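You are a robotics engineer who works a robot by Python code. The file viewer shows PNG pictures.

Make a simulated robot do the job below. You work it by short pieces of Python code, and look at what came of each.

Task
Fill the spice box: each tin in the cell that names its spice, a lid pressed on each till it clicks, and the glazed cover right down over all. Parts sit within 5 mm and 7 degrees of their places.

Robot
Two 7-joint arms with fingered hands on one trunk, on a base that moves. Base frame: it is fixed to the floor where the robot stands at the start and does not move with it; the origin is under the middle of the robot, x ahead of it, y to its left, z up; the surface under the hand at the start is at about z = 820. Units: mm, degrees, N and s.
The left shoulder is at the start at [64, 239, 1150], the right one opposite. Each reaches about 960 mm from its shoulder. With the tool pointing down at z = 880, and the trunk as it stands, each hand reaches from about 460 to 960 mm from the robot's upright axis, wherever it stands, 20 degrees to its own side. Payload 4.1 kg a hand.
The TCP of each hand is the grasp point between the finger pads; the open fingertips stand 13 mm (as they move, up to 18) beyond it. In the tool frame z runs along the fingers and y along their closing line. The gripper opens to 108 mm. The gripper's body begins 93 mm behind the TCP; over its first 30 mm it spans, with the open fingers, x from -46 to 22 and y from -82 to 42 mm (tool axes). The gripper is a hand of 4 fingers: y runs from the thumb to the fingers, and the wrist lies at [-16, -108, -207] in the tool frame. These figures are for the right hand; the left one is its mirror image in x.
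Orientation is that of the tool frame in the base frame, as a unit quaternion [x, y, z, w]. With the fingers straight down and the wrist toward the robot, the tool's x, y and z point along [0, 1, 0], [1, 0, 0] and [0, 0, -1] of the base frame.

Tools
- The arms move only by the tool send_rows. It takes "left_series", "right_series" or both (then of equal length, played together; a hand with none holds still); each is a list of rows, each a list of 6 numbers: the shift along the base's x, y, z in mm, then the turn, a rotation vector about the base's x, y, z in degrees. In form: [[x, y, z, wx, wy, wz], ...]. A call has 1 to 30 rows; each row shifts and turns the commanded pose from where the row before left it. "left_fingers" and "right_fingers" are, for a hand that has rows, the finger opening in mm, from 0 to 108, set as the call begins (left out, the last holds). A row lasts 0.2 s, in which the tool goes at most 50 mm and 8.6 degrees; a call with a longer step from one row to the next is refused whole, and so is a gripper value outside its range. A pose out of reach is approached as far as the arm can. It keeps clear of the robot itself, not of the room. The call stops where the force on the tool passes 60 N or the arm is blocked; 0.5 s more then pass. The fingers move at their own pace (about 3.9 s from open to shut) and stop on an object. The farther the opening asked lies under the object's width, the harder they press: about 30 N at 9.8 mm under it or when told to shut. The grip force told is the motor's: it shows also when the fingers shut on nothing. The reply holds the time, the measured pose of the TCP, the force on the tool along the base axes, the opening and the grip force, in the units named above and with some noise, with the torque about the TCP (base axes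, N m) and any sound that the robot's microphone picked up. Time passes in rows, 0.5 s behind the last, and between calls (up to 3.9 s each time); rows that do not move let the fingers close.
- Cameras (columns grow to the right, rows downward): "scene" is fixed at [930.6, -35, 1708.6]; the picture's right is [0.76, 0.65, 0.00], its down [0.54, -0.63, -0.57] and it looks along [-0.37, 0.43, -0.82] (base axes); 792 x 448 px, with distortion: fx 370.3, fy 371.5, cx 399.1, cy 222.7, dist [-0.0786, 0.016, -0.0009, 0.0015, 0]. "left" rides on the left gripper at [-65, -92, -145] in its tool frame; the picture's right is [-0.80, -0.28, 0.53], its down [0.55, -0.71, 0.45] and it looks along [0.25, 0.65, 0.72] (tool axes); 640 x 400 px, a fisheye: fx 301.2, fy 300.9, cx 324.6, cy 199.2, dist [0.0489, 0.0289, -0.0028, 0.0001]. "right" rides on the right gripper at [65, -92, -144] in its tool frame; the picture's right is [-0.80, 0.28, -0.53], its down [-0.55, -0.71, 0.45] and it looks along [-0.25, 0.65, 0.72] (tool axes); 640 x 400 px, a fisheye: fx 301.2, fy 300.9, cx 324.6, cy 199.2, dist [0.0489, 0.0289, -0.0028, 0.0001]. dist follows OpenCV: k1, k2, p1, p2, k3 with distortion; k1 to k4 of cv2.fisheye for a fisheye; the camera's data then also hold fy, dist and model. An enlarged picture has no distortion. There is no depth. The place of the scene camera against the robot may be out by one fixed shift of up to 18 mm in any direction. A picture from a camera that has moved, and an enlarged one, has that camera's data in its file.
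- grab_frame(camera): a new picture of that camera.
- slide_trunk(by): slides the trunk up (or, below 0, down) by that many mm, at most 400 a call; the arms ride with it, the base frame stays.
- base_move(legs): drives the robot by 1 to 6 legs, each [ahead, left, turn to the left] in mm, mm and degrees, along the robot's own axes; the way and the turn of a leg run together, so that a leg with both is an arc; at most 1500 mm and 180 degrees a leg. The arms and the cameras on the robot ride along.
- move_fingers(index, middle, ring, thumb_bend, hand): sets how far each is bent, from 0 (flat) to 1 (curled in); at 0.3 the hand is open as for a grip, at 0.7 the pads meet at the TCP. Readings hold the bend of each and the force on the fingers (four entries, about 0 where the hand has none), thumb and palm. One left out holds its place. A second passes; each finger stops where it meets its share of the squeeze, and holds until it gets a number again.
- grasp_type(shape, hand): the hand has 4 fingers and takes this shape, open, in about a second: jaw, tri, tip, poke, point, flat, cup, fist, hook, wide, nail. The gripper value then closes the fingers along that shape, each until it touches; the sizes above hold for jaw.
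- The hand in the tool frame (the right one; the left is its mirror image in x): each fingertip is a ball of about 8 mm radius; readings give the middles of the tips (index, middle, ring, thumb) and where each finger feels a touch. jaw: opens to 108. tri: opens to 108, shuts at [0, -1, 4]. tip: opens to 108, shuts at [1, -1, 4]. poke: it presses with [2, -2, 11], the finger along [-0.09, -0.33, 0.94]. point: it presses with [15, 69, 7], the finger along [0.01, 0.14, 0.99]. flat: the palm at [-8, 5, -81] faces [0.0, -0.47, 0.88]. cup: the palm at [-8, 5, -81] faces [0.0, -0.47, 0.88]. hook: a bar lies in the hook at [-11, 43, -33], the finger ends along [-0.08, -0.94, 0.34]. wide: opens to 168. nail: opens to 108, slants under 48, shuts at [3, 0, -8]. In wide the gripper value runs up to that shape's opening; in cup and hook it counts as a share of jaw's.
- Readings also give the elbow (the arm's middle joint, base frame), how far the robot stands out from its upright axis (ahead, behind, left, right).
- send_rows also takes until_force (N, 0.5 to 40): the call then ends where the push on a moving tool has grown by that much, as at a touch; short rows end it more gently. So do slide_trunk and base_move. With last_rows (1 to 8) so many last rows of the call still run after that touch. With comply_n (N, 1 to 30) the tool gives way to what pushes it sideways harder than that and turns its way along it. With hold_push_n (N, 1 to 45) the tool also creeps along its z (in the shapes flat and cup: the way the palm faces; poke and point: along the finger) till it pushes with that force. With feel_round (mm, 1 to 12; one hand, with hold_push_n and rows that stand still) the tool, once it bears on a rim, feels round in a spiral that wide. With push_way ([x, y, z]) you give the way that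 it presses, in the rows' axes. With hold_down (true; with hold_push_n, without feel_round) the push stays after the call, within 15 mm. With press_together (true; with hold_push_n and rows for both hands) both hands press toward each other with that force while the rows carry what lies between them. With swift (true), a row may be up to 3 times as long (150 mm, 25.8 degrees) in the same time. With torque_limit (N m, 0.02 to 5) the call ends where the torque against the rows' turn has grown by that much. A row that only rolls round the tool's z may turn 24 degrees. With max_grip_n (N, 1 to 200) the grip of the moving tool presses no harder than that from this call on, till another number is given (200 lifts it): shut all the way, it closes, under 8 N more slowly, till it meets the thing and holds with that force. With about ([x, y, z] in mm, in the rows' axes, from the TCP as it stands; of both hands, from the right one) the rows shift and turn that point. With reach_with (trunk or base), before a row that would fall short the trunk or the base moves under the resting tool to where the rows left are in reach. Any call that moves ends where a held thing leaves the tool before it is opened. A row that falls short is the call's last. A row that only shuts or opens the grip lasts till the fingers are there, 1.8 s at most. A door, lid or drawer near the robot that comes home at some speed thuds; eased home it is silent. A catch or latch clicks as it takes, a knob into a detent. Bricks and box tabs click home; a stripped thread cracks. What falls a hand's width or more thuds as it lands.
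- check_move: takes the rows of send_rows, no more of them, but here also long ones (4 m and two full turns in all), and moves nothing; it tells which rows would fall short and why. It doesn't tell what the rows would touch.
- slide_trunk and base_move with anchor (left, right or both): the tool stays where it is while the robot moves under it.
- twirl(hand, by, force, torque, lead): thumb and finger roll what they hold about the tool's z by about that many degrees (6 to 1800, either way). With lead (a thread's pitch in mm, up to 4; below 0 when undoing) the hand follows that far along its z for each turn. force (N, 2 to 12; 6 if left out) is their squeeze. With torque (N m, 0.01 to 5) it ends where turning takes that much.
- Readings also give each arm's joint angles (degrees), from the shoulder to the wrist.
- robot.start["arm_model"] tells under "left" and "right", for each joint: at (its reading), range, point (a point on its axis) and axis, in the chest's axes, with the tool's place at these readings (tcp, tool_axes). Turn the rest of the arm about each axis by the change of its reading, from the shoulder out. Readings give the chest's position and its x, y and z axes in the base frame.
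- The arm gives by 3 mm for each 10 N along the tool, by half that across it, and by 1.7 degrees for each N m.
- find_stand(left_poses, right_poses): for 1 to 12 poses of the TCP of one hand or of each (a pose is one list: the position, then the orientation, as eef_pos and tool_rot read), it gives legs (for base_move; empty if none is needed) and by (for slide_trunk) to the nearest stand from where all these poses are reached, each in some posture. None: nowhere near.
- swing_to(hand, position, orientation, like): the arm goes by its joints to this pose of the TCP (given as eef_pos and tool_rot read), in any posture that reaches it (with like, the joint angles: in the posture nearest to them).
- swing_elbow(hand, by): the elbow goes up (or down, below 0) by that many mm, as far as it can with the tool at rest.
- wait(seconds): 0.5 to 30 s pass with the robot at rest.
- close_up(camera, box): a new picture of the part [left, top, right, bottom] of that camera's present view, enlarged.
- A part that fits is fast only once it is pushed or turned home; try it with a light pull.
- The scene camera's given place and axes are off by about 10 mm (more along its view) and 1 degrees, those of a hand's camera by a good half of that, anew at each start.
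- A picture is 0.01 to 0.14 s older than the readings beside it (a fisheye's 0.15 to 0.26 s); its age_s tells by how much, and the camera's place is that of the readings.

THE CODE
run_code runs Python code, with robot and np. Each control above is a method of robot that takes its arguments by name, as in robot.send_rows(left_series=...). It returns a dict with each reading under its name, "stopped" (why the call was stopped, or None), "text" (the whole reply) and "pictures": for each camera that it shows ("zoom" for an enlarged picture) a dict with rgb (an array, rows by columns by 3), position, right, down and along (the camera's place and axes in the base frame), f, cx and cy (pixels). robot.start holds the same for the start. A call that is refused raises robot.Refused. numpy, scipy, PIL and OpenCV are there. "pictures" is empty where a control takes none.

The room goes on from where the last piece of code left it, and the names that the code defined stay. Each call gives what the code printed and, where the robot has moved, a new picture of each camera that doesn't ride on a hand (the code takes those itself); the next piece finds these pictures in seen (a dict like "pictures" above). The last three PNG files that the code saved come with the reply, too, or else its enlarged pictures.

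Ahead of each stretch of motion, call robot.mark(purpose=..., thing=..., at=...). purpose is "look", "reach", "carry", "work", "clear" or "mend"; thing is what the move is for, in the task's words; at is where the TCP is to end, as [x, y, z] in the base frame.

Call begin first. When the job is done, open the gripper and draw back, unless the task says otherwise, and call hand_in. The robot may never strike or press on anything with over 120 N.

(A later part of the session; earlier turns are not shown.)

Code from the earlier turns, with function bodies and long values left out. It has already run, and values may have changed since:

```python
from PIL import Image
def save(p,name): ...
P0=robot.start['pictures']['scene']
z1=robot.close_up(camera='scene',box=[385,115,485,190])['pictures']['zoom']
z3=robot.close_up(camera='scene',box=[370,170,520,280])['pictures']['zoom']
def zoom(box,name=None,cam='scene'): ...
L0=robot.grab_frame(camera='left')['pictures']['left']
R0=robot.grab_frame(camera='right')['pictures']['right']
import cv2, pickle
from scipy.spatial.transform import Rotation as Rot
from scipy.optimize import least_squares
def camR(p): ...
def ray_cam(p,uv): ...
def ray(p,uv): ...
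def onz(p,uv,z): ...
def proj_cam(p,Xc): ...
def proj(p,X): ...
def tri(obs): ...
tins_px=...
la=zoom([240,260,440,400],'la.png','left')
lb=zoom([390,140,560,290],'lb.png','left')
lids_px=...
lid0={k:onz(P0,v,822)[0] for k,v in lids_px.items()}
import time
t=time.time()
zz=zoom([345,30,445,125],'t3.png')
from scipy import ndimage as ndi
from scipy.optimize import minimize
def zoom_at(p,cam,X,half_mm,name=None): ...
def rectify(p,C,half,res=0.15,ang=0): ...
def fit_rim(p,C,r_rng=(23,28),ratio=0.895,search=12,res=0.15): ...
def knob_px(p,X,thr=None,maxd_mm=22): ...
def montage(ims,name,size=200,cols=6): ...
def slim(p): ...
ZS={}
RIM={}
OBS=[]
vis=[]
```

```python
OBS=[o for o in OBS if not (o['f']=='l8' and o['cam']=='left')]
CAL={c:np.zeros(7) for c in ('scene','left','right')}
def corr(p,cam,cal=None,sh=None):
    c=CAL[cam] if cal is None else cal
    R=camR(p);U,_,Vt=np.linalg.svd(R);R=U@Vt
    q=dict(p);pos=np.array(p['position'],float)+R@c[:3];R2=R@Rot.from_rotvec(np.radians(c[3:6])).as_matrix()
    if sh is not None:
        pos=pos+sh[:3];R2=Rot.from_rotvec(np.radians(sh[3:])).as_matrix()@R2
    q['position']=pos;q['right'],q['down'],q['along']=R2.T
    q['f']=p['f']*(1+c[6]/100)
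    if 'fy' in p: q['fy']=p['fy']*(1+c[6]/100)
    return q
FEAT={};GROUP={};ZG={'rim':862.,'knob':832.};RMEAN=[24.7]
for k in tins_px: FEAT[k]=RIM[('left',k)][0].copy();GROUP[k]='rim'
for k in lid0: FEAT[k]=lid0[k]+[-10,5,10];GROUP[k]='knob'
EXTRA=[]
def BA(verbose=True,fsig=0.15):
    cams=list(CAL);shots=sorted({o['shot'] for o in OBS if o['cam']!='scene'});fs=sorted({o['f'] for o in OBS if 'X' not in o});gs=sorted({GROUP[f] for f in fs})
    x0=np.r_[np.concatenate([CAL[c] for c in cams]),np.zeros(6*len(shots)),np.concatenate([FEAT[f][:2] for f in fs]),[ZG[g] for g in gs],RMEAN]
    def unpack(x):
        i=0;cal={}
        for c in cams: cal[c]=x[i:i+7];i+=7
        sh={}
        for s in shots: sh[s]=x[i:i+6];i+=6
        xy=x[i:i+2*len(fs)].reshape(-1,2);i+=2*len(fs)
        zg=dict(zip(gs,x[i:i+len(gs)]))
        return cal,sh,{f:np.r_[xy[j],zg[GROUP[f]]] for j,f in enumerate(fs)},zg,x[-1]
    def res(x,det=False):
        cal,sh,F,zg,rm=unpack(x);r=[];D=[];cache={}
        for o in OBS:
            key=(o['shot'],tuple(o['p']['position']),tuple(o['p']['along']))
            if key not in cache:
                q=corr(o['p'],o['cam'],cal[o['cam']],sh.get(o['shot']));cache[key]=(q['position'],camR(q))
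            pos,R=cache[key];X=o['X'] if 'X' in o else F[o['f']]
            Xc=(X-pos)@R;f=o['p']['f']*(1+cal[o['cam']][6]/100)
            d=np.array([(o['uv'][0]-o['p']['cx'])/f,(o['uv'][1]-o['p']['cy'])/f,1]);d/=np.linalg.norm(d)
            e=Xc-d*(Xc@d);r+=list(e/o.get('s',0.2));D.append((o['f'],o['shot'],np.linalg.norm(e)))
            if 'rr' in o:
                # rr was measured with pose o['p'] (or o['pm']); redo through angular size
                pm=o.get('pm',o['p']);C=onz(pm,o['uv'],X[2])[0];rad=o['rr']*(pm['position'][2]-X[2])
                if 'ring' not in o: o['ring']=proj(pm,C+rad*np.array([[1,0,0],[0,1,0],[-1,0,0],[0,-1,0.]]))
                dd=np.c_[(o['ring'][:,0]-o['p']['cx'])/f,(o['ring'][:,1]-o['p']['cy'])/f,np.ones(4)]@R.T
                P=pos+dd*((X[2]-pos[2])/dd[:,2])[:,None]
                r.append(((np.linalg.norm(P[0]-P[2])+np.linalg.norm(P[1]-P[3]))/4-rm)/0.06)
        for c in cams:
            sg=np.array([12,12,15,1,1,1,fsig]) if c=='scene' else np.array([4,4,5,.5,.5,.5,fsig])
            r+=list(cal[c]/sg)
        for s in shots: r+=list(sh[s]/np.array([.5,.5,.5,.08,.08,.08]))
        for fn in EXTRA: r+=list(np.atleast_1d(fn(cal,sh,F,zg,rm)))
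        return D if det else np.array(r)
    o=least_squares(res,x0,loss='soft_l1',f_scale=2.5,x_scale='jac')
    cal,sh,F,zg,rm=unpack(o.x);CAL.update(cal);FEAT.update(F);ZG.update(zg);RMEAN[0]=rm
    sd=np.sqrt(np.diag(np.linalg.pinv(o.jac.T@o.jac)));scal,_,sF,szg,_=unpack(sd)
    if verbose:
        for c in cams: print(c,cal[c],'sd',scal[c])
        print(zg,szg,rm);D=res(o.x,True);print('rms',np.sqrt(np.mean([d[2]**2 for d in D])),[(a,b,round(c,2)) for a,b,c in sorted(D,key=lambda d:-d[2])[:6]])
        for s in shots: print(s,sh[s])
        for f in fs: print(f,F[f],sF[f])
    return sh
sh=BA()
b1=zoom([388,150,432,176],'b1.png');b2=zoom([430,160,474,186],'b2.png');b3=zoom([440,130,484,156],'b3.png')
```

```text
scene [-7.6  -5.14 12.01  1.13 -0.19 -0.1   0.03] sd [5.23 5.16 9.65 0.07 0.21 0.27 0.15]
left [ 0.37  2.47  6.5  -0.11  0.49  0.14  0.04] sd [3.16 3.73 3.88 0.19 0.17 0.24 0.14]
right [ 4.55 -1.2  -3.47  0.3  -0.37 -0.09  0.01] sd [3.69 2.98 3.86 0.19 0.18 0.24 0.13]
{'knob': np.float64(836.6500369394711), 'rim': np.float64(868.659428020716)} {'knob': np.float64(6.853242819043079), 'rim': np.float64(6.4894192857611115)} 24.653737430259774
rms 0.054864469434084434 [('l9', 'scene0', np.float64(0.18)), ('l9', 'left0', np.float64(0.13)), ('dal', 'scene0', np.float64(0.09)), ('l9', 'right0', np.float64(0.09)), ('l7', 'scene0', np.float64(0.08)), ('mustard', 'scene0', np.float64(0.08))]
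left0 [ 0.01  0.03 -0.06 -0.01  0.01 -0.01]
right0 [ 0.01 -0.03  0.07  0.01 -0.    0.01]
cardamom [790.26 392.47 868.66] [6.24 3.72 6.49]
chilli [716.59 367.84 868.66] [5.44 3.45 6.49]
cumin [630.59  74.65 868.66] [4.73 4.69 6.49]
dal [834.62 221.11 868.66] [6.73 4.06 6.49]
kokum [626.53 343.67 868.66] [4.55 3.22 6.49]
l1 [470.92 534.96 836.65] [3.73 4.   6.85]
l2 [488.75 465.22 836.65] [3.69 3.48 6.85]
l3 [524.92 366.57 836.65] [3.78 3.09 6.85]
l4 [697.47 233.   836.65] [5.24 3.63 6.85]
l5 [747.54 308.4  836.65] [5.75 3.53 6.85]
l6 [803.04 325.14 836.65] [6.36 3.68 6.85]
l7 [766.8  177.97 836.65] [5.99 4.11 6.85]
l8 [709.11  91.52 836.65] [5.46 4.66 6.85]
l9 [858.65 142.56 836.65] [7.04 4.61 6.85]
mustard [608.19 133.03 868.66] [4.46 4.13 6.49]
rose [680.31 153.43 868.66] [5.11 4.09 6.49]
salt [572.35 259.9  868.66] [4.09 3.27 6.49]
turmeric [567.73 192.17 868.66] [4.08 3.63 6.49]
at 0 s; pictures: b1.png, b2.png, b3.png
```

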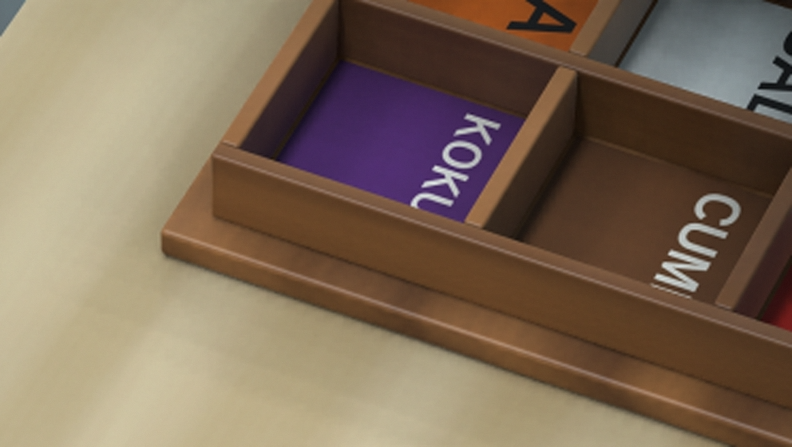

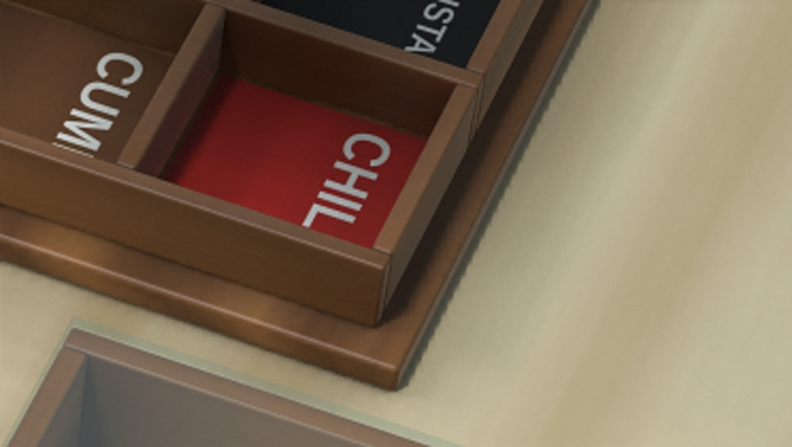

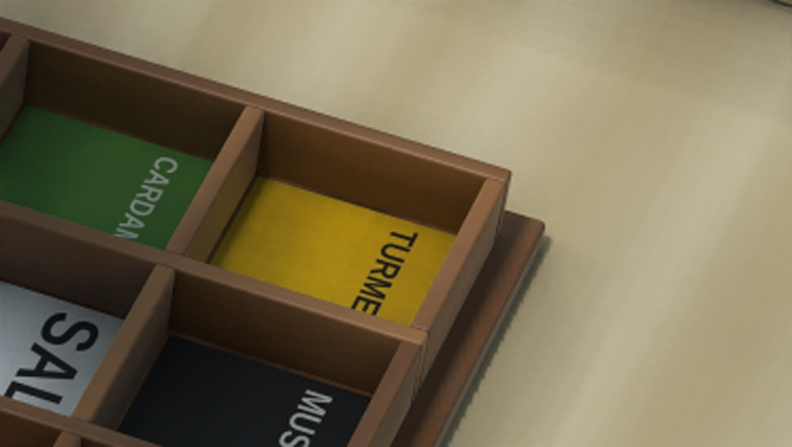

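```python
S=lambda p:corr(p,'scene');Lc=lambda p:corr(p,'left');Rc=lambda p:corr(p,'right')
print('box top corner kokum',tri([(S(b1),(212,153)),(Lc(la),(496,414))]))
print('box base corner kokum',tri([(S(b1),(161,234)),(Lc(la),(537,412))]))
print('box top corner chilli',tri([(S(b2),(387,266)),(Lc(la),(280,112))]))
print('box base corner chilli',tri([(S(b2),(401,370)),(Lc(la),(298,101))]))
print('cover top',tri([(S(z3),(216,250)),(Lc(lb),(228,93))]),'bottom',tri([(S(z3),(216,305)),(Lc(lb),(249,166))]))
def zabove(p,uv,XY):
    d=ray(p,uv)[0];o=p['position'];t=((np.array(XY[:2])-o[:2])@d[:2])/(d[:2]@d[:2]);return o+t*d
c=tri([(S(b1),(212,153)),(Lc(la),(496,414))])[0]
print(zabove(S(b1),(213,216),c)); c=tri([(S(b1),(161,234)),(Lc(la),(537,412))])[0];print(zabove(S(b1),(162,254),c))
def tips_base(r,h):
    return np.array(r[h+'_eef_pos'])+Rot.from_quat(r[h+'_tool_rot']).apply(np.array(r[h+'_fingertips']))
def draw_tips(z,zc,T,rad=8):
    im=np.asarray(z['rgb']).astype(np.uint8).copy()
    for t in T:
        d=t-zc['position'];d/=np.linalg.norm(d);a=np.cross(d,[0,0,1.]);a/=np.linalg.norm(a);b=np.cross(d,a)
        uv=proj(zc,[t+rad*(a*np.cos(q)+b*np.sin(q)) for q in np.linspace(0,6.283,24)])
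        for u in uv: cv2.circle(im,(int(round(u[0])),int(round(u[1]))),1,(255,0,0),-1)
        u=proj(zc,t)[0];cv2.circle(im,(int(round(u[0])),int(round(u[1]))),2,(0,255,0),-1)
    return im
r0=robot.start
f1=zoom([360,75,435,122]);Image.fromarray(draw_tips(f1,S(f1),tips_base(r0,'left'))).save('f1.png')
f2=zoom([260,240,340,290]);Image.fromarray(draw_tips(f2,S(f2),tips_base(r0,'right'))).save('f2.png')
f3=zoom([200,140,420,390],None,'left');Image.fromarray(draw_tips(f3,Lc(f3),tips_base(r0,'left'))).save('f3.png')
```

```text
box top corner kokum (array([342.08, 622.78, 844.35]), [np.float64(1.1769944252913722), np.float64(1.1769944252912459)])
box base corner kokum (array([338.1 , 609.84, 825.92]), [np.float64(0.6888345348791546), np.float64(0.6888345348791419)])
box top corner chilli (array([524.24, 672.4 , 846.41]), [np.float64(1.1287588155149015), np.float64(1.1287588155146302)])
box base corner chilli (array([535.46, 666.86, 825.64]), [np.float64(0.6305273782395605), np.float64(0.6305273782395286)])
cover top (array([560.24, 388.37, 890.48]), [np.float64(0.466759947407965), np.float64(0.4667599474079502)]) bottom (array([560.66, 388.38, 823.38]), [np.float64(0.29690774110956103), np.float64(0.2969077411094598)])
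[342.96 623.55 824.85]
[338.67 610.36 819.76]
at 0 s; pictures: f1.png, f2.png, f3.png
```

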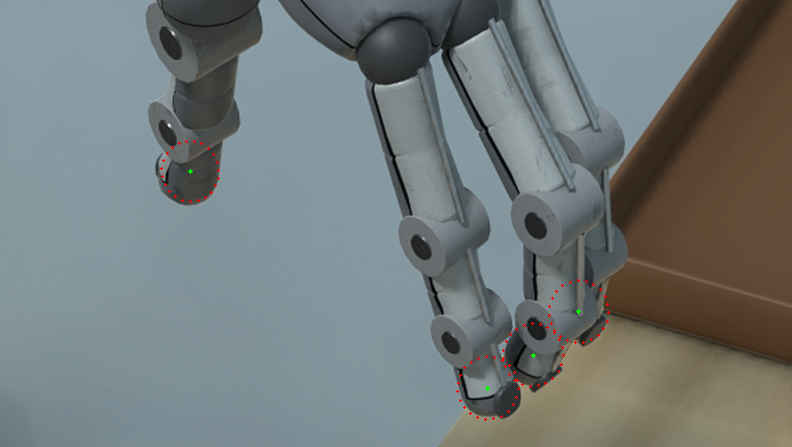

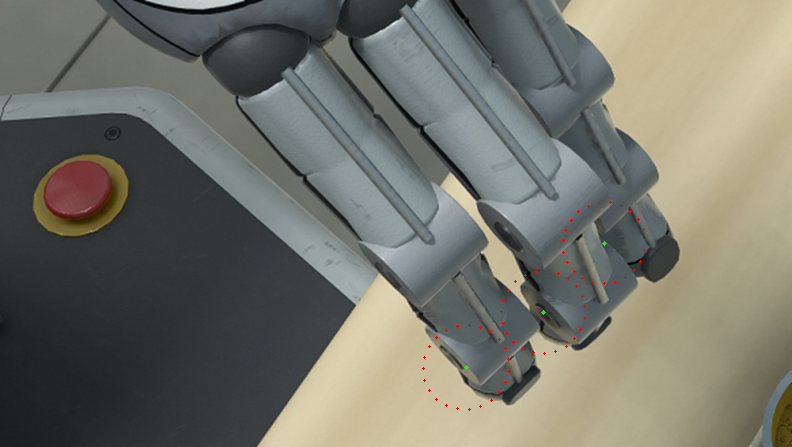

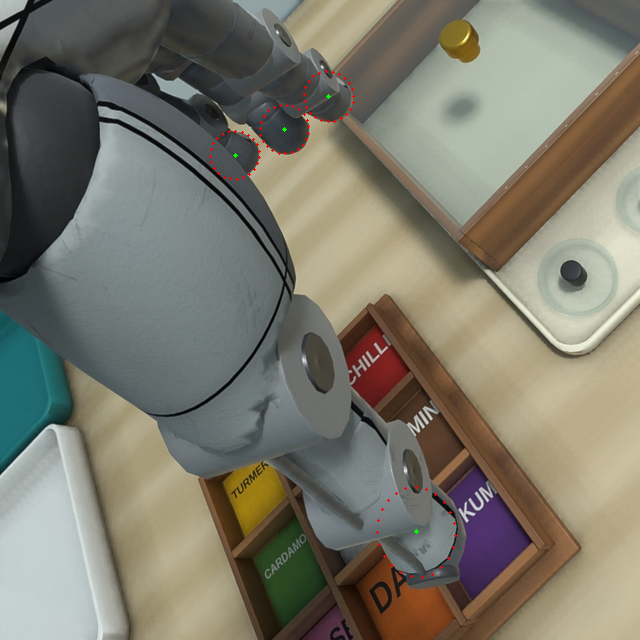

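```python
f4=zoom([265,150,335,215],None,'left');Image.fromarray(draw_tips(f4,Lc(f4),tips_base(r0,'left'))).save('f4.png')
f5=zoom([260,140,420,390],None,'right');Image.fromarray(draw_tips(f5,Rc(f5),tips_base(r0,'right'))).save('f5.png')
f6=zoom([305,320,385,395],None,'left');Image.fromarray(draw_tips(f6,Lc(f6),tips_base(r0,'left'))).save('f6.png')
for i in range(4):
    g=robot.grab_frame(camera='left');print(g['text'][:300],g['pictures']['left']['position'],list(g['pictures']['left']['along']))
print(g.keys())
```

```text
taken [ 292.9  489.9 1263.8] [np.float64(0.649), np.float64(0.2487), np.float64(-0.719)]
taken [ 292.9  489.9 1263.8] [np.float64(0.649), np.float64(0.2487), np.float64(-0.719)]
taken [ 292.9  489.9 1263.8] [np.float64(0.649), np.float64(0.2487), np.float64(-0.719)]
taken [ 292.9  489.9 1263.8] [np.float64(0.649), np.float64(0.2487), np.float64(-0.719)]
dict_keys(['stopped', 'text', 'taken', 'pictures'])
at 0 s; pictures: f4.png, f5.png, f6.png
```

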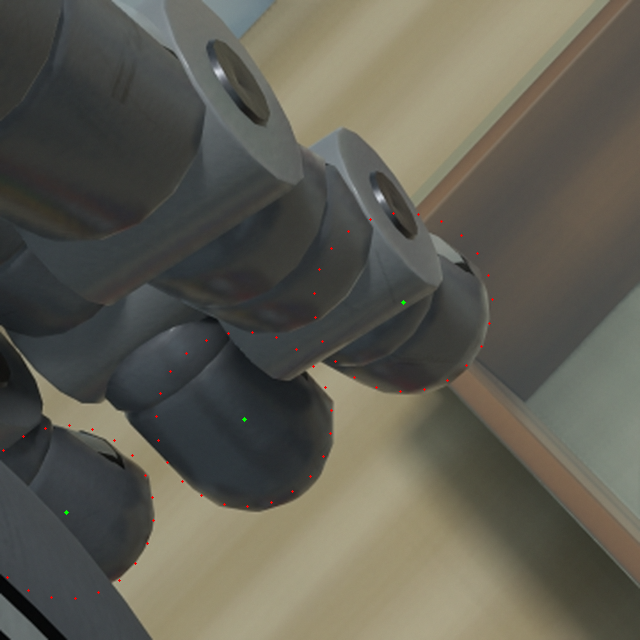

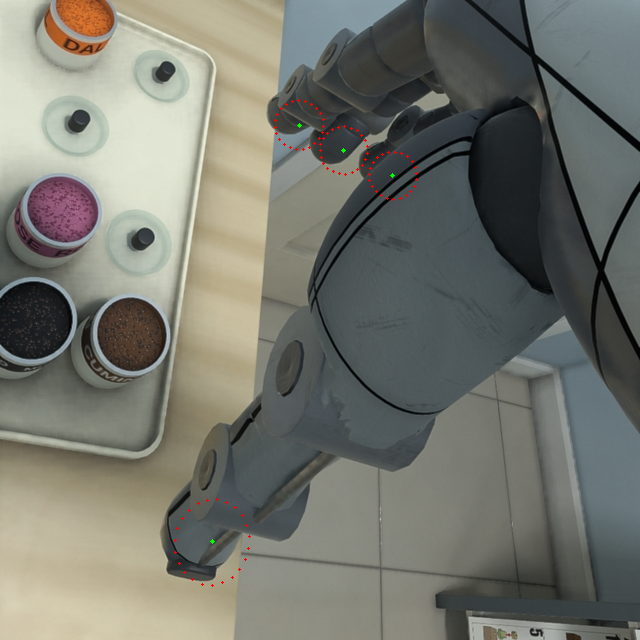

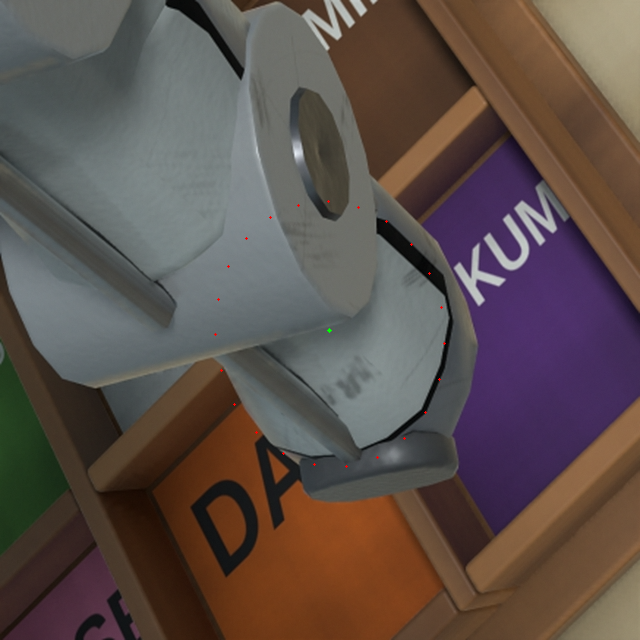

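```python
TL=tips_base(r0,'left');TR=tips_base(r0,'right')
def addX(name,cam,z,uv,X,s,shot): OBS.append(dict(f=name,cam=cam,p=slim(z),uv=np.array(uv,float),X=np.array(X),s=s,shot=shot))
addX('Li','left',f4,(400,303),TL[0],.8,'left0');addX('Lm','left',f4,(244,420),TL[1],.8,'left0');addX('Lr','left',f4,(66,510),TL[2],1,'left0');addX('Lt','left',f6,(355,345),TL[3],1,'left0')
addX('Ri','right',f5,(292,111),TR[0],1.2,'right0');addX('Rm','right',f5,(335,140),TR[1],1,'right0');addX('Rt','right',f5,(203,537),TR[3],1.2,'right0')
addX('sLt','scene',f1,(189,175),TL[3],1.2,'scene0');addX('sLi','scene',f1,(488,387),TL[0],1.2,'scene0')
addX('sRi','scene',f2,(630,243),TR[0],2,'scene0');addX('sRr','scene',f2,(492,360),TR[2],2,'scene0')
sh=BA()
print('box top corner kokum',tri([(S(b1),(212,153)),(Lc(la),(496,414))]))
print('box base corner kokum',tri([(S(b1),(161,234)),(Lc(la),(537,412))]))
print('box top corner chilli',tri([(S(b2),(387,266)),(Lc(la),(280,112))]))
print('box base corner chilli',tri([(S(b2),(401,370)),(Lc(la),(298,101))]))
cs=onz(S(z1),[(169,257),(305,56),(603,147),(490,363)],846);print(cs,cs.mean(0))
def grid_overlay(p,C,ang,pitch=61.5,wall=4,half=115,res=0.25):
    im=rectify(p,C,half,res,ang).copy();n=im.shape[0]
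    for k in (-1.5,-.5,.5,1.5):
        for w in (-wall/2,wall/2):
            a=int(round((n-1)/2+(k*pitch+w)/res))
            for t in range(int((n-1)/2-(1.5*pitch+2)/res),int((n-1)/2+(1.5*pitch+2)/res),12):
                im[a,t:t+3]=(0,255,255);im[t:t+3,a]=(0,255,255)
    return im
Image.fromarray(grid_overlay(S(z1),cs.mean(0),15.7)).save('g1.png')
Image.fromarray(grid_overlay(Lc(la),cs.mean(0),15.7)).save('g2.png')
```

```text
scene [-13.29  -3.45   7.65   1.14   0.07   0.2    0.02] sd [1.94 1.36 2.08 0.07 0.11 0.1  0.15]
left [-0.48  2.96  5.99  0.08  0.68  0.42  0.01] sd [0.72 0.73 1.02 0.12 0.1  0.11 0.13]
right [ 6.25  0.89 -4.54  0.09 -0.23  0.18 -0.02] sd [0.85 0.8  1.05 0.12 0.12 0.11 0.13]
{'knob': np.float64(835.1674048571201), 'rim': np.float64(867.3479603383297)} {'knob': np.float64(1.0800765367371752), 'rim': np.float64(1.0055776571982906)} 24.772518168027922
rms 0.5141883635599864 [('Rt', 'right0', np.float64(2.28)), ('sRi', 'scene0', np.float64(1.95)), ('Ri', 'right0', np.float64(1.6)), ('Lt', 'left0', np.float64(1.56)), ('sRr', 'scene0', np.float64(0.87)), ('sLt', 'scene0', np.float64(0.83))]
left0 [ 0.01  0.04 -0.05 -0.    0.01 -0.02]
right0 [-0.01 -0.06  0.07  0.01  0.    0.  ]
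cardamom [791.29 389.27 867.35] [1.01 0.7  1.01]
chilli [717.1  365.02 867.35] [0.88 0.59 1.01]
cumin [628.71  70.96 867.35] [0.95 0.8  1.01]
dal [834.67 216.75 867.35] [1.15 0.82 1.01]
kokum [626.46 341.34 867.35] [0.74 0.49 1.01]
l1 [471.42 534.67 835.17] [0.64 0.54 1.08]
l2 [488.85 464.46 835.17] [0.61 0.46 1.08]
l3 [524.52 365.06 835.17] [0.62 0.44 1.08]
l4 [696.97 229.64 835.17] [0.91 0.64 1.08]
l5 [747.79 305.08 835.17] [0.96 0.65 1.08]
l6 [803.67 321.52 835.17] [1.05 0.73 1.08]
l7 [766.24 173.86 835.17] [1.06 0.77 1.08]
l8 [707.69  87.4  835.17] [1.05 0.84 1.08]
l9 [858.27 137.67 835.17] [1.26 0.93 1.08]
mustard [606.6  129.77 867.35] [0.86 0.69 1.01]
rose [679.19 149.78 867.35] [0.93 0.71 1.01]
salt [571.46 257.51 867.35] [0.71 0.51 1.01]
turmeric [566.36 189.48 867.35] [0.75 0.58 1.01]
box top corner kokum (array([342.55, 623.83, 842.89]), [np.float64(1.18192597451579), np.float64(1.1819259745158512)])
box base corner kokum (array([338.46, 610.85, 824.35]), [np.float64(0.7009359504030586), np.float64(0.7009359504032274)])
box top corner chilli (array([525.91, 672.44, 845.  ]), [np.float64(1.1688605720795102), np.float64(1.1688605720797434)])
box base corner chilli (array([537.15, 666.8 , 824.11]), [np.float64(0.677790613680571), np.float64(0.6777906136803004)])
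[[344.2  622.97 846.  ]
 [296.59 803.45 846.  ]
 [476.8  851.86 846.  ]
 [525.43 672.94 846.  ]] [410.76 737.8  846.  ]
at 0 s; pictures: g1.png, g2.png
```

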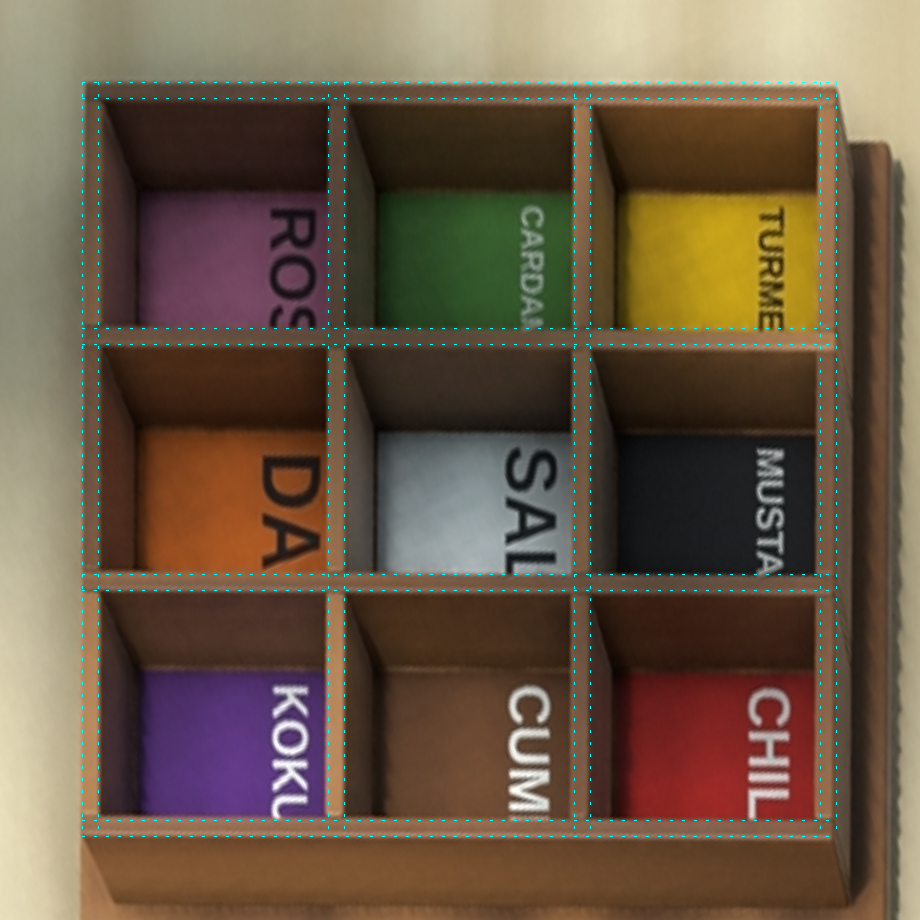

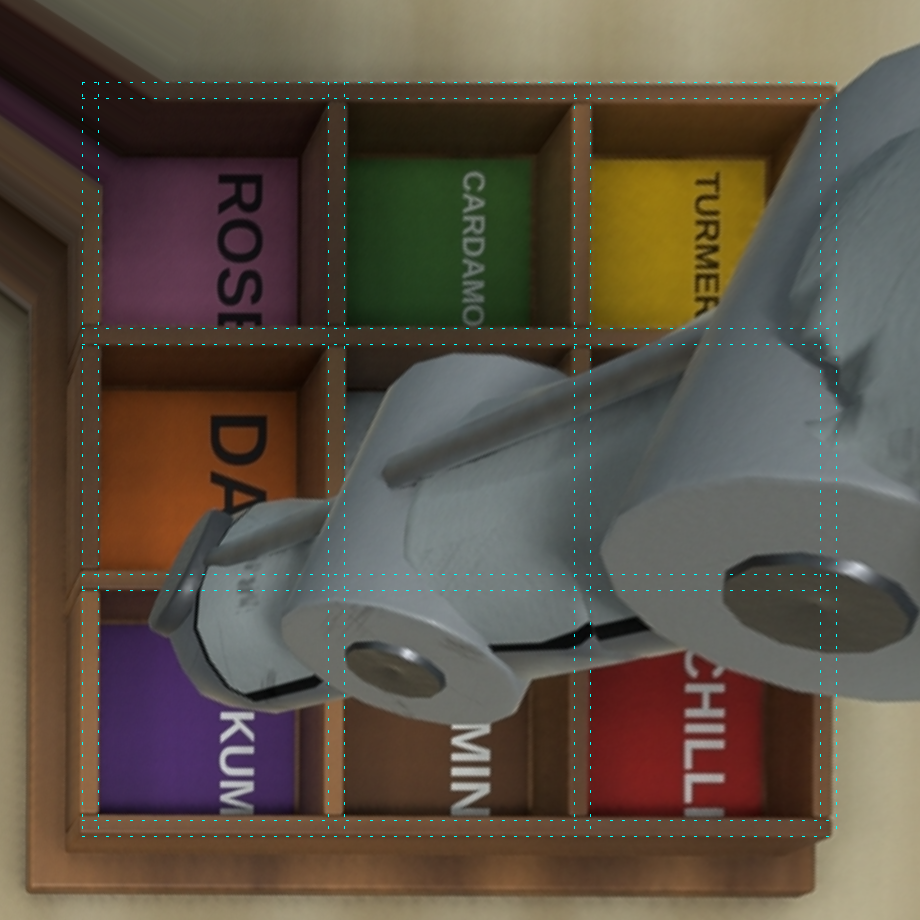

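```python
def fit_grid(pics,x0,free=(0,1,2,3,4,5),verbose=True):
    # x = cx,cy,z,ang,pitch,wall ; maximise edge strength along wall top edges
    x0=np.array(x0,float)
    def pts(x):
        P=[];N=[]
        ts=np.concatenate([(c+np.linspace(-.4,.4,20))*x[4] for c in (-1,0,1)])
        for k in (-1.5,-.5,.5,1.5):
            for w in (-.5,.5):
                a=k*x[4]+w*x[5]
                P+= [np.c_[np.full(len(ts),a),ts],np.c_[ts,np.full(len(ts),a)]];N+=[np.tile([1,0],(len(ts),1)),np.tile([0,1],(len(ts),1))]
        P=np.vstack(P);N=np.vstack(N);c,s=np.cos(np.radians(x[3])),np.sin(np.radians(x[3]));M=np.array([[c,s],[-s,c]])
        return np.c_[P@M+x[:2],np.full(len(P),x[2])],np.c_[N@M,np.zeros(len(P))]
    ims=[np.log(ndi.gaussian_filter(np.asarray(p['rgb']).astype(np.float32),(0.8,0.8,0))+10) for p in pics]
    def score(x,d):
        P,N=pts(x);t=0
        for p,im in zip(pics,ims):
            a=proj(p,P+d*N).astype(np.float32);b=proj(p,P-d*N).astype(np.float32)
            A=cv2.remap(im,a[:,0][None],a[:,1][None],cv2.INTER_LINEAR,borderMode=cv2.BORDER_CONSTANT)[0];B=cv2.remap(im,b[:,0][None],b[:,1][None],cv2.INTER_LINEAR,borderMode=cv2.BORDER_CONSTANT)[0]
            t+=np.mean(np.sqrt(np.minimum(np.linalg.norm(A-B,axis=1),1.5)))
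        return t
    x=x0.copy();fr=list(free)
    for d in (0.9,0.4):
        def f(v):
            y=x.copy();y[fr]=v;return -score(y,d)
        o=minimize(f,x[fr],method='Nelder-Mead',options=dict(initial_simplex=np.vstack([x[fr],x[fr]+0.4*np.eye(len(fr))]),xatol=0.005,fatol=1e-6,maxiter=2000));x[fr]=o.x
    return x,-o.fun
BOX,s=fit_grid([S(z1),Lc(la)],[410.6,738,846,15.3,61.2,4]);print(BOX,s)
CELL={'rose':(-1,1),'cardamom':(0,1),'turmeric':(1,1),'dal':(-1,0),'salt':(0,0),'mustard':(1,0),'kokum':(-1,-1),'cumin':(0,-1),'chilli':(1,-1)}
def rz(a): return Rot.from_euler('z',a,degrees=True)
def cell(k): return rz(BOX[3]).apply([CELL[k][0]*BOX[4],CELL[k][1]*BOX[4],0])[:2]+BOX[:2]
for k in CELL: print(k,cell(k))
RD=Rot.from_matrix(np.array([[0,1,0],[1,0,0],[0,0,-1.]]))
def Rt(psi): return rz(psi)*RD
order=['rose','cardamom','dal','turmeric','salt','kokum','mustard','cumin','chilli']
cov=onz(S(z3),[(216,250),(331,43),(602,134),(513,362)],890);print(cov,cov.mean(0))
def clear(k,psi,others,op=68):
    h=op/2+8;T=np.array([[-9,h,0],[10,h,0],[4,-h,0]]);P=FEAT[k][:2]+Rt(psi).apply(T)[:,:2]
    c=min([np.linalg.norm(P-FEAT[o][:2],axis=1).min()-26.2-8 for o in others]+[99])
    T=np.array([[-9,h+10,0],[10,h+14,0],[4,-h-10,0]]);P=FEAT[k][:2]+Rt(psi).apply(T)[:,:2]
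    cc=min(-cv2.pointPolygonTest(cov[:,:2].astype(np.float32),tuple(map(float,p)),True) for p in P)-12
    return min(c,cc)
ps=list(range(-80,61,10));print('        ',' '.join('%4d'%p for p in ps))
for i,k in enumerate(order): print('%8s'%k,' '.join('%4.0f'%clear(k,p,order[i+1:]) for p in ps))
def chk(wps,r=None,h='left'):
    r=r or r0;p=np.array(r[h+'_eef_pos']);R=Rot.from_quat(r[h+'_tool_rot']);rows=[]
    for P,psi in wps:
        R2=Rt(psi);rows.append(list(np.array(P)-p)+list(np.degrees((R2*R.inv()).as_rotvec())));p=np.array(P,float);R=R2
    return robot.check_move(**{h+'_series':[[float(a) for a in row] for row in rows]})
for k in ('rose','dal','turmeric'):
    c=chk([(np.r_[FEAT[k][:2],940],-30),(np.r_[FEAT[k][:2],865],-30),(np.r_[FEAT[k][:2],980],-30),(np.r_[cell(k),960],-30),(np.r_[cell(k),868],-30)]);print(k,c['text'])
print(c)
print(chk([(np.r_[FEAT['l9'][:2],940],-20),(np.r_[FEAT['l9'][:2],843],-20)])['text'])
print(chk([([470,-330,1135],0)],h='right')['text'])
```

```text
[410.22 737.89 845.57  15.39  61.09   4.88] 1.0890201330184937
rose [335.1  780.58]
cardamom [394.  796.8]
turmeric [452.9  813.01]
dal [351.32 721.68]
salt [410.22 737.89]
mustard [469.12 754.11]
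kokum [367.53 662.77]
cumin [426.44 678.99]
chilli [485.34 695.21]
[[560.68 386.74 890.  ]
 [507.   580.26 890.  ]
 [702.53 634.86 890.  ]
 [756.74 442.07 890.  ]] [631.74 510.98 890.  ]
          -80  -70  -60  -50  -40  -30  -20  -10    0   10   20   30   40   50   60
    rose   26   33   40   39   32   24   17   10    5    1   -1    0    4    9   16
cardamom   17    9    1   -1    3    8   15   15    9    4    2    2    5   10   17
     dal   99   99   99   99   99   99   99   99   99   99   99   99   99   99   99
turmeric   -7   -5   -4   -5   -5   -2    3    9   17   24   20   12    5   -2   -7
    salt   38   44   51   57   60   63   55   48   41   34   29   25   23   23   24
   kokum   -2   -3   -2    1    4   10   16   18   16   17   17   17   17   10    3
 mustard  -14  -11  -14  -13   -9   -3    5   12   19   27   34   39   32   26   18
   cumin   99   99   99   99   99   99   99   99   99   99   99   99   99   99   99
  chilli    0   -1    0    2    6   11   18   25   33   42   37   28   19   12    5
rose every row is in reach
left fingertips at the last pose, as now bent (base frame): [[383.0, 741.0, 866.0], [393.0, 757.0, 866.0], [402.0, 773.0, 870.0], [285.0, 816.0, 868.0]]
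dal every row is in reach
left fingertips at the last pose, as now bent (base frame): [[399.0, 682.0, 866.0], [410.0, 698.0, 866.0], [419.0, 714.0, 870.0], [302.0, 757.0, 868.0]]
turmeric every row is in reach
left fingertips at the last pose, as now bent (base frame): [[501.0, 774.0, 866.0], [511.0, 790.0, 866.0], [520.0, 805.0, 870.0], [403.0, 848.0, 868.0]]
{'stopped': None, 'text': 'every row is in reach\nleft fingertips at the last pose, as now bent (base frame): [[501.0, 774.0, 866.0], [511.0, 790.0, 866.0], [520.0, 805.0, 870.0], [403.0, 848.0, 868.0]]', 'every row is in reach': '', 'left fingertips at the last pose, as now bent (base frame)': [[501.0, 774.0, 866.0], [511.0, 790.0, 866.0], [520.0, 805.0, 870.0], [403.0, 848.0, 868.0]], 'pictures': {}}
every row is in reach
left fingertips at the last pose, as now bent (base frame): [[912.0, 107.0, 841.0], [920.0, 125.0, 841.0], [926.0, 142.0, 845.0], [803.0, 164.0, 843.0]]
every row is in reach
right fingertips at the last pose, as now bent (base frame): [[529.0, -320.0, 1133.0], [530.0, -339.0, 1133.0], [530.0, -357.0, 1137.0], [407.0, -336.0, 1135.0]]
at 0 s; pictures: scene
```

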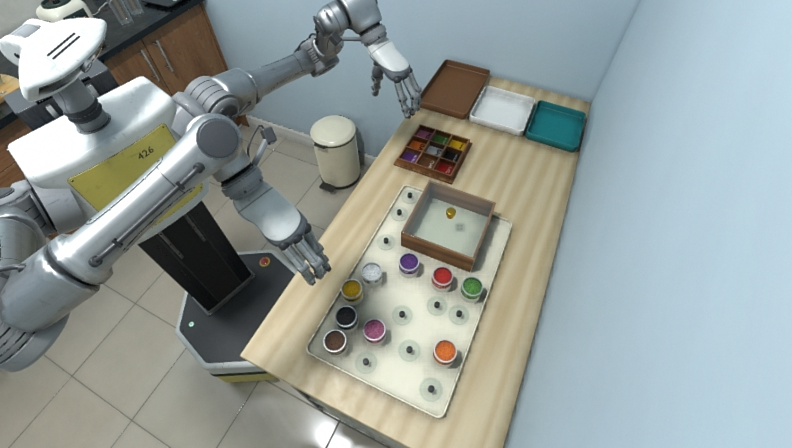

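```python
ST={'r':robot.start};LOG=[]
def cur(h='left'):
    r=ST['r'];return np.array(r[h+'_eef_pos'],float),Rot.from_quat(r[h+'_tool_rot'])
def psi_of(R):
    y=R.apply([0,1,0]);return np.degrees(np.arctan2(y[1],y[0]))
def show(r=None,tips=True):
    r=r or ST['r'];R=Rot.from_quat(r['left_tool_rot'])
    print('t',r['time'],'pos',r['left_eef_pos'],'psi %.1f'%psi_of(R),'tilt',np.degrees(R.apply([0,0,1])[:2]),'F',r['left_force'],'w',r['left_gripper_width'],'grip',r['left_finger_force'],'stop',r['stopped'])
    if tips: print('   tips',r['left_fingertips'],'ff',r['left_finger forces'])
    base=set(robot.start.keys())
    ex={k:v for k,v in r.items() if k not in base}
    if ex: print('   extra',ex)
def did(r):
    ST['r']=r;LOG.append({k:v for k,v in r.items() if k!='pictures'});return r
def rounded(P,rad):
    P=[np.array(p,float) for p in P];out=[P[0]]
    rad=rad if hasattr(rad,'__len__') else [rad]*(len(P)-2)
    for i in range(1,len(P)-1):
        a=P[i-1]-P[i];b=P[i+1]-P[i];la_,lb_=np.linalg.norm(a),np.linalg.norm(b)
        if la_<1e-6 or lb_<1e-6: continue
        ra_,rb_=rad[i-1] if hasattr(rad[i-1],'__len__') else (rad[i-1],rad[i-1])
        A=P[i]+a/la_*min(ra_,la_*(1 if i==1 else .5));B=P[i]+b/lb_*min(rb_,lb_*(1 if i==len(P)-2 else .5))
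        out+=list(np.linspace(out[-1],A,max(2,int(np.linalg.norm(A-out[-1])/1)))[1:])
        out+=[(1-t)**2*A+2*t*(1-t)*P[i]+t*t*B for t in np.linspace(0,1,60)[1:]]
    out+=list(np.linspace(out[-1],P[-1],max(20,int(np.linalg.norm(P[-1]-out[-1])/1)))[1:])
    out=np.array(out);keep=np.r_[True,np.linalg.norm(np.diff(out,axis=0),axis=1)>1e-4]
    return out[keep]
def plan(wps,Rend,h='left',rad=60,vmax=225,amax=420,rot_span=(0,1),n=None):
    p,R=cur(h);C=rounded([p]+list(wps),rad)
    ds=np.linalg.norm(np.diff(C,axis=0),axis=1);s=np.r_[0,np.cumsum(ds)]
    T=np.diff(C,axis=0)/ds[:,None];k=np.r_[0,np.linalg.norm(np.diff(T,axis=0),axis=1)/(0.5*(ds[1:]+ds[:-1])),0]
    v=np.minimum(vmax,np.sqrt(1.5*amax/np.maximum(k,1e-6)));v[0]=v[-1]=0
    for i in range(1,len(v)): v[i]=min(v[i],np.sqrt(v[i-1]**2+2*amax*ds[i-1]))
    for i in range(len(v)-2,-1,-1): v[i]=min(v[i],np.sqrt(v[i+1]**2+2*0.7*amax*ds[i]))
    t=np.r_[0,np.cumsum(2*ds/(v[1:]+v[:-1]))]
    rv=(Rend*R.inv()).as_rotvec();N=n or max(1,int(np.ceil(t[-1]/0.2)))
    while True:
        si=np.interp(np.linspace(0,t[-1],N+1),t,s);Q=np.stack([np.interp(si,s,C[:,j]) for j in range(3)],1)
        f=np.clip((si/s[-1]-rot_span[0])/(rot_span[1]-rot_span[0]),0,1);f=f*f*(3-2*f)
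        rows=np.c_[np.diff(Q,axis=0),np.degrees(np.outer(np.diff(f),rv))]
        if np.linalg.norm(rows[:,3:],axis=1).max()<8 and np.linalg.norm(rows[:,:3],axis=1).max()<49.5: break
        N+=1
    return [[round(float(a),3) for a in r] for r in rows],Q
def go(wps,psi,fingers=None,rad=60,vmax=225,amax=420,rot_span=(0,1),**kw):
    rows,Q=plan(wps,psi if isinstance(psi,Rot) else Rt(psi),'left',rad,vmax,amax,rot_span)
    if fingers is not None: kw['left_fingers']=fingers
    return did(robot.send_rows(left_series=rows,**kw))
def mark(p,thing,at): robot.mark(purpose=p,thing=thing,at=[round(float(a),1) for a in at])
T=FEAT['rose']
mark('reach','rose tin',[T[0],T[1],866])
did(robot.grasp_type(shape='tri',hand='left'));show()
rows,Q=plan([[T[0],T[1],975],[T[0],T[1],915]],Rt(-30),rad=[(150,60)])
rr,_=plan([[480,-280,1135]],Rt(0),'right',n=len(rows))
print(len(rows))
r=did(robot.send_rows(left_series=rows,right_series=rr,left_fingers=70));print(r['text']);print(r['pictures'].keys())
L1=robot.grab_frame(camera='left')['pictures']['left'];save(L1,'L1.png')
```

```text
t 0.9 pos [384.0, 554.0, 1118.2] psi -0.0 tilt [-0.08 -0.08] F [-0.1, 0.6, -0.8] w 105.5 grip 0.1 stop None
   tips [[-9.7, 61.4, 3.1], [9.9, 61.8, 4.3], [27.1, -7.2, -57.1], [7.4, -60.8, 2.4]] ff [0.1, 0.0, 0.1, 0.0, 0.0, 0.1]
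16
time: 5.7
left_eef_pos: [678.0, 147.9, 918.7]
left_tool_rot: [0.867, 0.499, 0.002, -0.001]
left_force: [-0.6, 0.0, 0.7]
left_ft_torque: [-0.02, 0.01, 0.03]
left_gripper_width: 69.8
left_finger_force: 0.0
left_shape: tri
left_bend: [0.44, 0.44, 0.95, 0.44]
left_finger forces: [0.0, 0.0, 0.1, 0.0, 0.0, 0.0]
left_fingertips: [[-9.7, 43.5, 3.8], [9.7, 43.0, 3.5], [26.9, -7.6, -60.2], [4.9, -42.8, 2.9]]
left_joint angles: [52.0, 47.6, -44.6, 111.6, 52.4, -74.7, 34.1]
left_elbow: [370.6, 457.9, 1022.5]
right_eef_pos: [478.5, -280.0, 1135.3]
right_tool_rot: [0.707, 0.707, -0.001, 0.0]
right_force: [0.3, -0.6, -0.5]
right_ft_torque: [0.0, -0.01, 0.02]
right_gripper_width: 107.6
right_finger_force: 0.1
right_shape: jaw
right_bend: [0.3, 0.3, 0.3, 0.3]
right_finger forces: [0.0, 0.0, 0.0, 0.0, 0.0, 0.1]
right_fingertips: [[8.6, 59.9, 3.9], [-9.6, 62.2, 3.9], [-28.1, 62.0, -0.1], [-7.2, -60.3, 2.1]]
right_joint angles: [81.6, 92.6, -47.8, 124.1, -91.1, 83.5, -125.5]
right_elbow: [212.1, -581.4, 1279.0]
left joints allow a turn about the tool's z of: [190.0, -130.0]
right joints allow a turn about the tool's z of: [320.0, -30.0]
trunk travel left (down, up): [-656.0, 284.0]
robot x, y, heading: [0.2, -2.0, -0.1]
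stands out: [753.0, 289.0, 539.0, 656.0]
chest position: [4.1, -0.1, 1149.0]
chest axes: [[1.0, 0.0, -0.0037], [0.0, 1.0, 0.0005], [0.0037, -0.0005, 1.0]]
dict_keys([])
at 6 s; pictures: scene, L1.png
```

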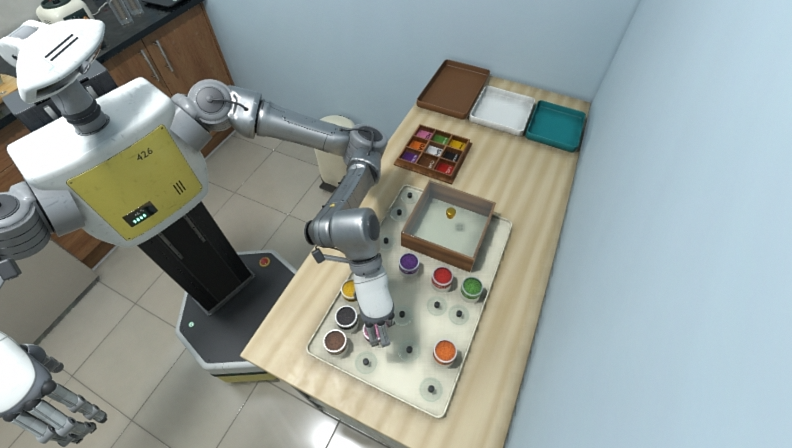

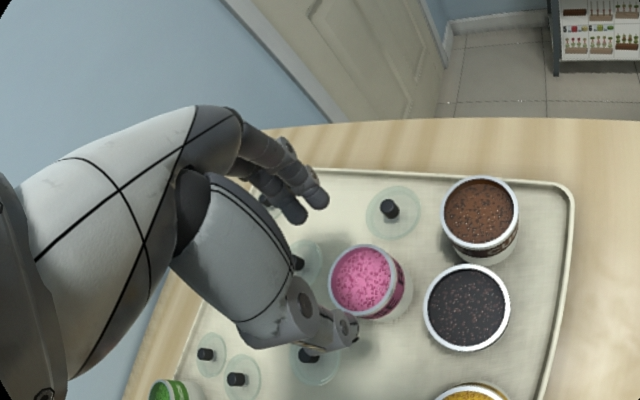

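```python
R0t=Rot.from_quat(r0['left_tool_rot'])
camT=R0t.inv().apply(L0['position']-np.array(r0['left_eef_pos']));camRt=R0t.inv()*Rot.from_matrix(camR(L0));print(camT)
def tcp_from(p):
    R=Rot.from_matrix(camR(p))*camRt.inv();return p['position']-R.apply(camT),R
print(tcp_from(L1)[0])
L1=robot.grab_frame(camera='left')['pictures']['left'];pp,RR=tcp_from(L1);print(pp,RR.as_quat()*1000)
def obs_rim(p,cam,k,shot=None,X=None,search=5,half=40):
    X=FEAT[k] if X is None else np.array(X,float)
    z=zoom_at(corr(p,cam),cam,X,half);zc=corr(z,cam)
    Cn,ro,ri,s,v=fit_rim(zc,X,r_rng=(25.6,26.6),ratio=0.9,search=search)
    print('  rim',cam,k,Cn,'d',Cn[:2]-X[:2],'r %.2f %.2f s %.1f'%(ro,ri,s))
    if shot: OBS.append(dict(f=k,cam=cam,p=slim(z),pm=slim(zc),uv=proj(zc,Cn)[0],rr=(ro+ri)/2/(zc['position'][2]-Cn[2]),shot=shot))
    return Cn,v,zc
def obs_knob(p,cam,k,shot=None,X=None):
    X=FEAT[k] if X is None else np.array(X,float)
    z=zoom_at(corr(p,cam),cam,X,34);zc=corr(z,cam)
    c,v=knob_px(zc,X,maxd_mm=14)
    if c is None: print('  knob miss',k);return None,np.asarray(z['rgb']),zc
    Cn=onz(zc,c,X[2])[0];print('  knob',cam,k,Cn,'d',Cn[:2]-X[:2])
    if shot: OBS.append(dict(f=k,cam=cam,p=slim(z),uv=c,shot=shot))
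    return Cn,v,zc
vis=[obs_rim(L1,'left',k,'left1')[1] for k in ('rose','mustard','cumin')]+[obs_knob(L1,'left',k,'left1')[1] for k in ('l8','l5','l6')]
montage(vis,'m1.png',220,6)
T1=pp+RR.apply(np.array(ST['r']['left_fingertips']))
f7=zoom([265,160,375,360],None,'left');Image.fromarray(draw_tips(f7,Lc(f7),T1)).save('f7.png')
f8=zoom([340,305,420,355]);Image.fromarray(draw_tips(f8,S(f8),T1)).save('f8.png')
```

```text
[ -64.41  -91.61 -145.08]
[677.61 146.48 917.11]
[677.61 146.48 917.11] [866.17 499.76   0.37  -0.88]
  rim left rose [676.89 147.93 867.35] d [-2.3  -1.85] r 26.27 23.67 s 9.6
  rim left mustard [603.86 127.72 867.35] d [-2.74 -2.04] r 26.28 23.66 s 18.9
  rim left cumin [626.19  68.4  867.35] d [-2.51 -2.55] r 26.28 23.66 s 16.1
  knob left l8 [705.75  85.01 835.17] d [-1.94 -2.39]
  knob left l5 [745.48 304.24 835.17] d [-2.32 -0.83]
  knob left l6 [801.71 320.84 835.17] d [-1.96 -0.68]
at 6 s; pictures: m1.png, f7.png, f8.png
```

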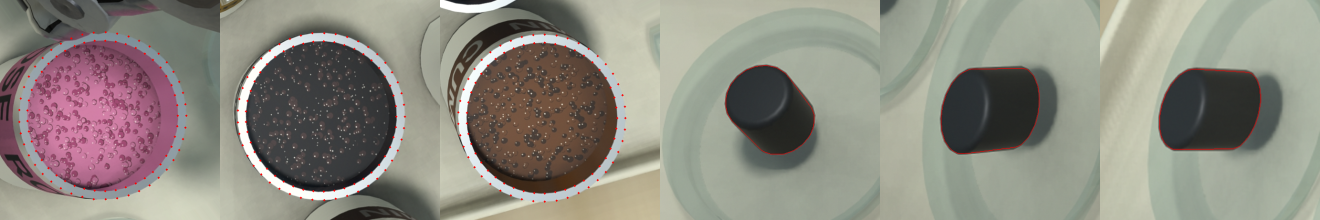

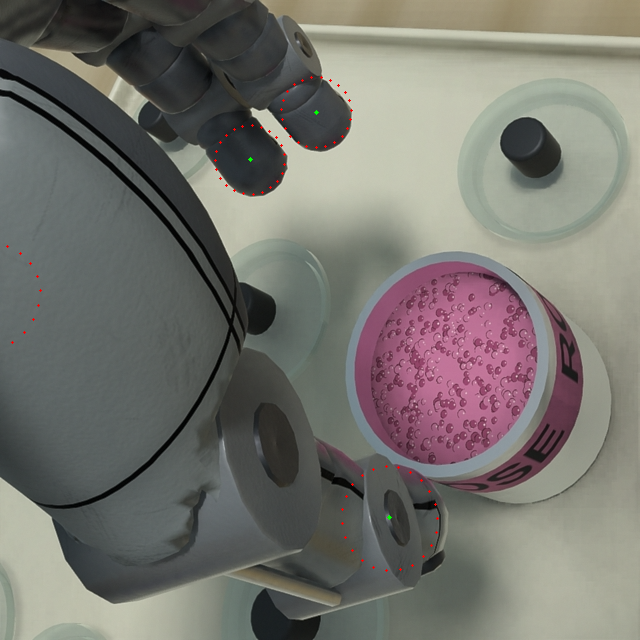

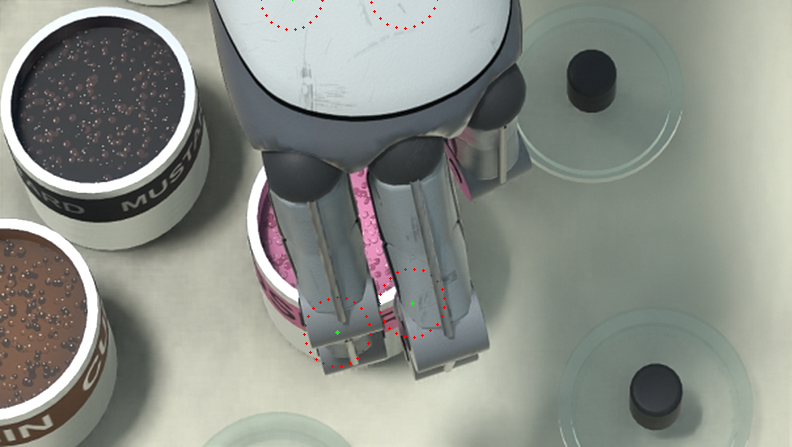

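```python
addX('Li1','left',f7,(315,117),T1[0],.8,'left1');addX('Lm1','left',f7,(252,161),T1[1],.8,'left1');addX('Lt1','left',f7,(397,518),T1[3],1,'left1')
sh=BA()
BOX,s=fit_grid([S(z1),Lc(la)],BOX);print(BOX,s)
print(L1['age_s'], tcp_from(robot.grab_frame(camera='left')['pictures']['left'])[0])
def circ(C,r,n=60): return np.array([[C[0]+r*np.cos(a),C[1]+r*np.sin(a),C[2]] for a in np.linspace(0,2*np.pi,n,endpoint=False)])
def dots(im,pc,P,col=(255,0,0),r=1):
    for u in proj(pc,P):
        if np.all(np.abs(u)<5000): cv2.circle(im,(int(round(u[0])),int(round(u[1]))),r,col,-1)
    return im
im=np.asarray(f7['rgb']).astype(np.uint8).copy();q=corr(f7,'left',sh=sh['left1'])
dots(im,q,circ(FEAT['rose']-[0,0,45],26));dots(im,q,circ(FEAT['l8']+[0,0,7],7,24),(0,255,0));dots(im,q,circ(FEAT['l8']-[0,0,7],7,24),(0,255,0));dots(im,q,circ(FEAT['l8']-[0,0,7],26),(0,0,255));dots(im,q,circ(FEAT['l8']-[0,0,13],23),(255,0,0))
Image.fromarray(im).save('f7.png')
z=zoom_at(Lc(L1),'left',FEAT['l8']-[0,0,8],30,'f8.png')
```

```text
scene [-16.07  -2.69   6.77   1.17   0.2    0.42   0.06] sd [1.6  1.28 1.66 0.07 0.09 0.07 0.15]
left [-1.33  3.71  7.3   0.27  0.82  0.63 -0.  ] sd [0.51 0.53 0.83 0.09 0.08 0.08 0.12]
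right [ 6.01  1.11 -5.74 -0.11 -0.07  0.32 -0.04] sd [0.78 0.76 0.99 0.1  0.11 0.1  0.13]
{'knob': np.float64(835.4653326916687), 'rim': np.float64(867.5587503739183)} {'knob': np.float64(0.8013025908450274), 'rim': np.float64(0.7605942119373936)} 24.78097419187362
rms 0.5783069547253008 [('Rt', 'right0', np.float64(3.64)), ('Li1', 'left1', np.float64(1.64)), ('sRi', 'scene0', np.float64(1.33)), ('sLt', 'scene0', np.float64(0.98)), ('sRr', 'scene0', np.float64(0.91)), ('Lr', 'left0', np.float64(0.89))]
left0 [-0.25 -0.31  0.29 -0.05 -0.    0.01]
left1 [ 0.42  0.19 -0.35  0.05 -0.01 -0.03]
right0 [-0.02 -0.06  0.07  0.01  0.   -0.01]
cardamom [791.06 387.4  867.56] [0.76 0.48 0.76]
chilli [716.77 363.54 867.56] [0.68 0.42 0.76]
cumin [627.08  69.82 867.56] [0.65 0.44 0.76]
dal [833.72 214.67 867.56] [0.81 0.49 0.76]
kokum [626.02 340.33 867.56] [0.6  0.37 0.76]
l1 [471.86 534.3  835.47] [0.6  0.48 0.8 ]
l2 [488.95 464.07 835.47] [0.57 0.42 0.8 ]
l3 [524.17 364.53 835.47] [0.54 0.37 0.8 ]
l4 [696.03 228.24 835.47] [0.67 0.4  0.8 ]
l5 [747.15 303.42 835.47] [0.71 0.43 0.8 ]
l6 [803.11 319.58 835.47] [0.78 0.47 0.8 ]
l7 [765.06 172.1  835.47] [0.75 0.46 0.8 ]
l8 [706.16  85.85 835.47] [0.72 0.47 0.8 ]
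l9 [856.94 135.43 835.47] [0.87 0.54 0.8 ]
mustard [605.23 128.8  867.56] [0.61 0.39 0.76]
rose [677.92 148.46 867.56] [0.66 0.4  0.76]
salt [570.64 256.78 867.56] [0.56 0.35 0.76]
turmeric [565.24 188.75 867.56] [0.57 0.37 0.76]
[411.76 737.68 846.19  15.1   60.97   4.9 ] 1.0691111087799072
0.18 [677.61 146.48 917.11]
at 6 s; pictures: f7.png, f8.png
```

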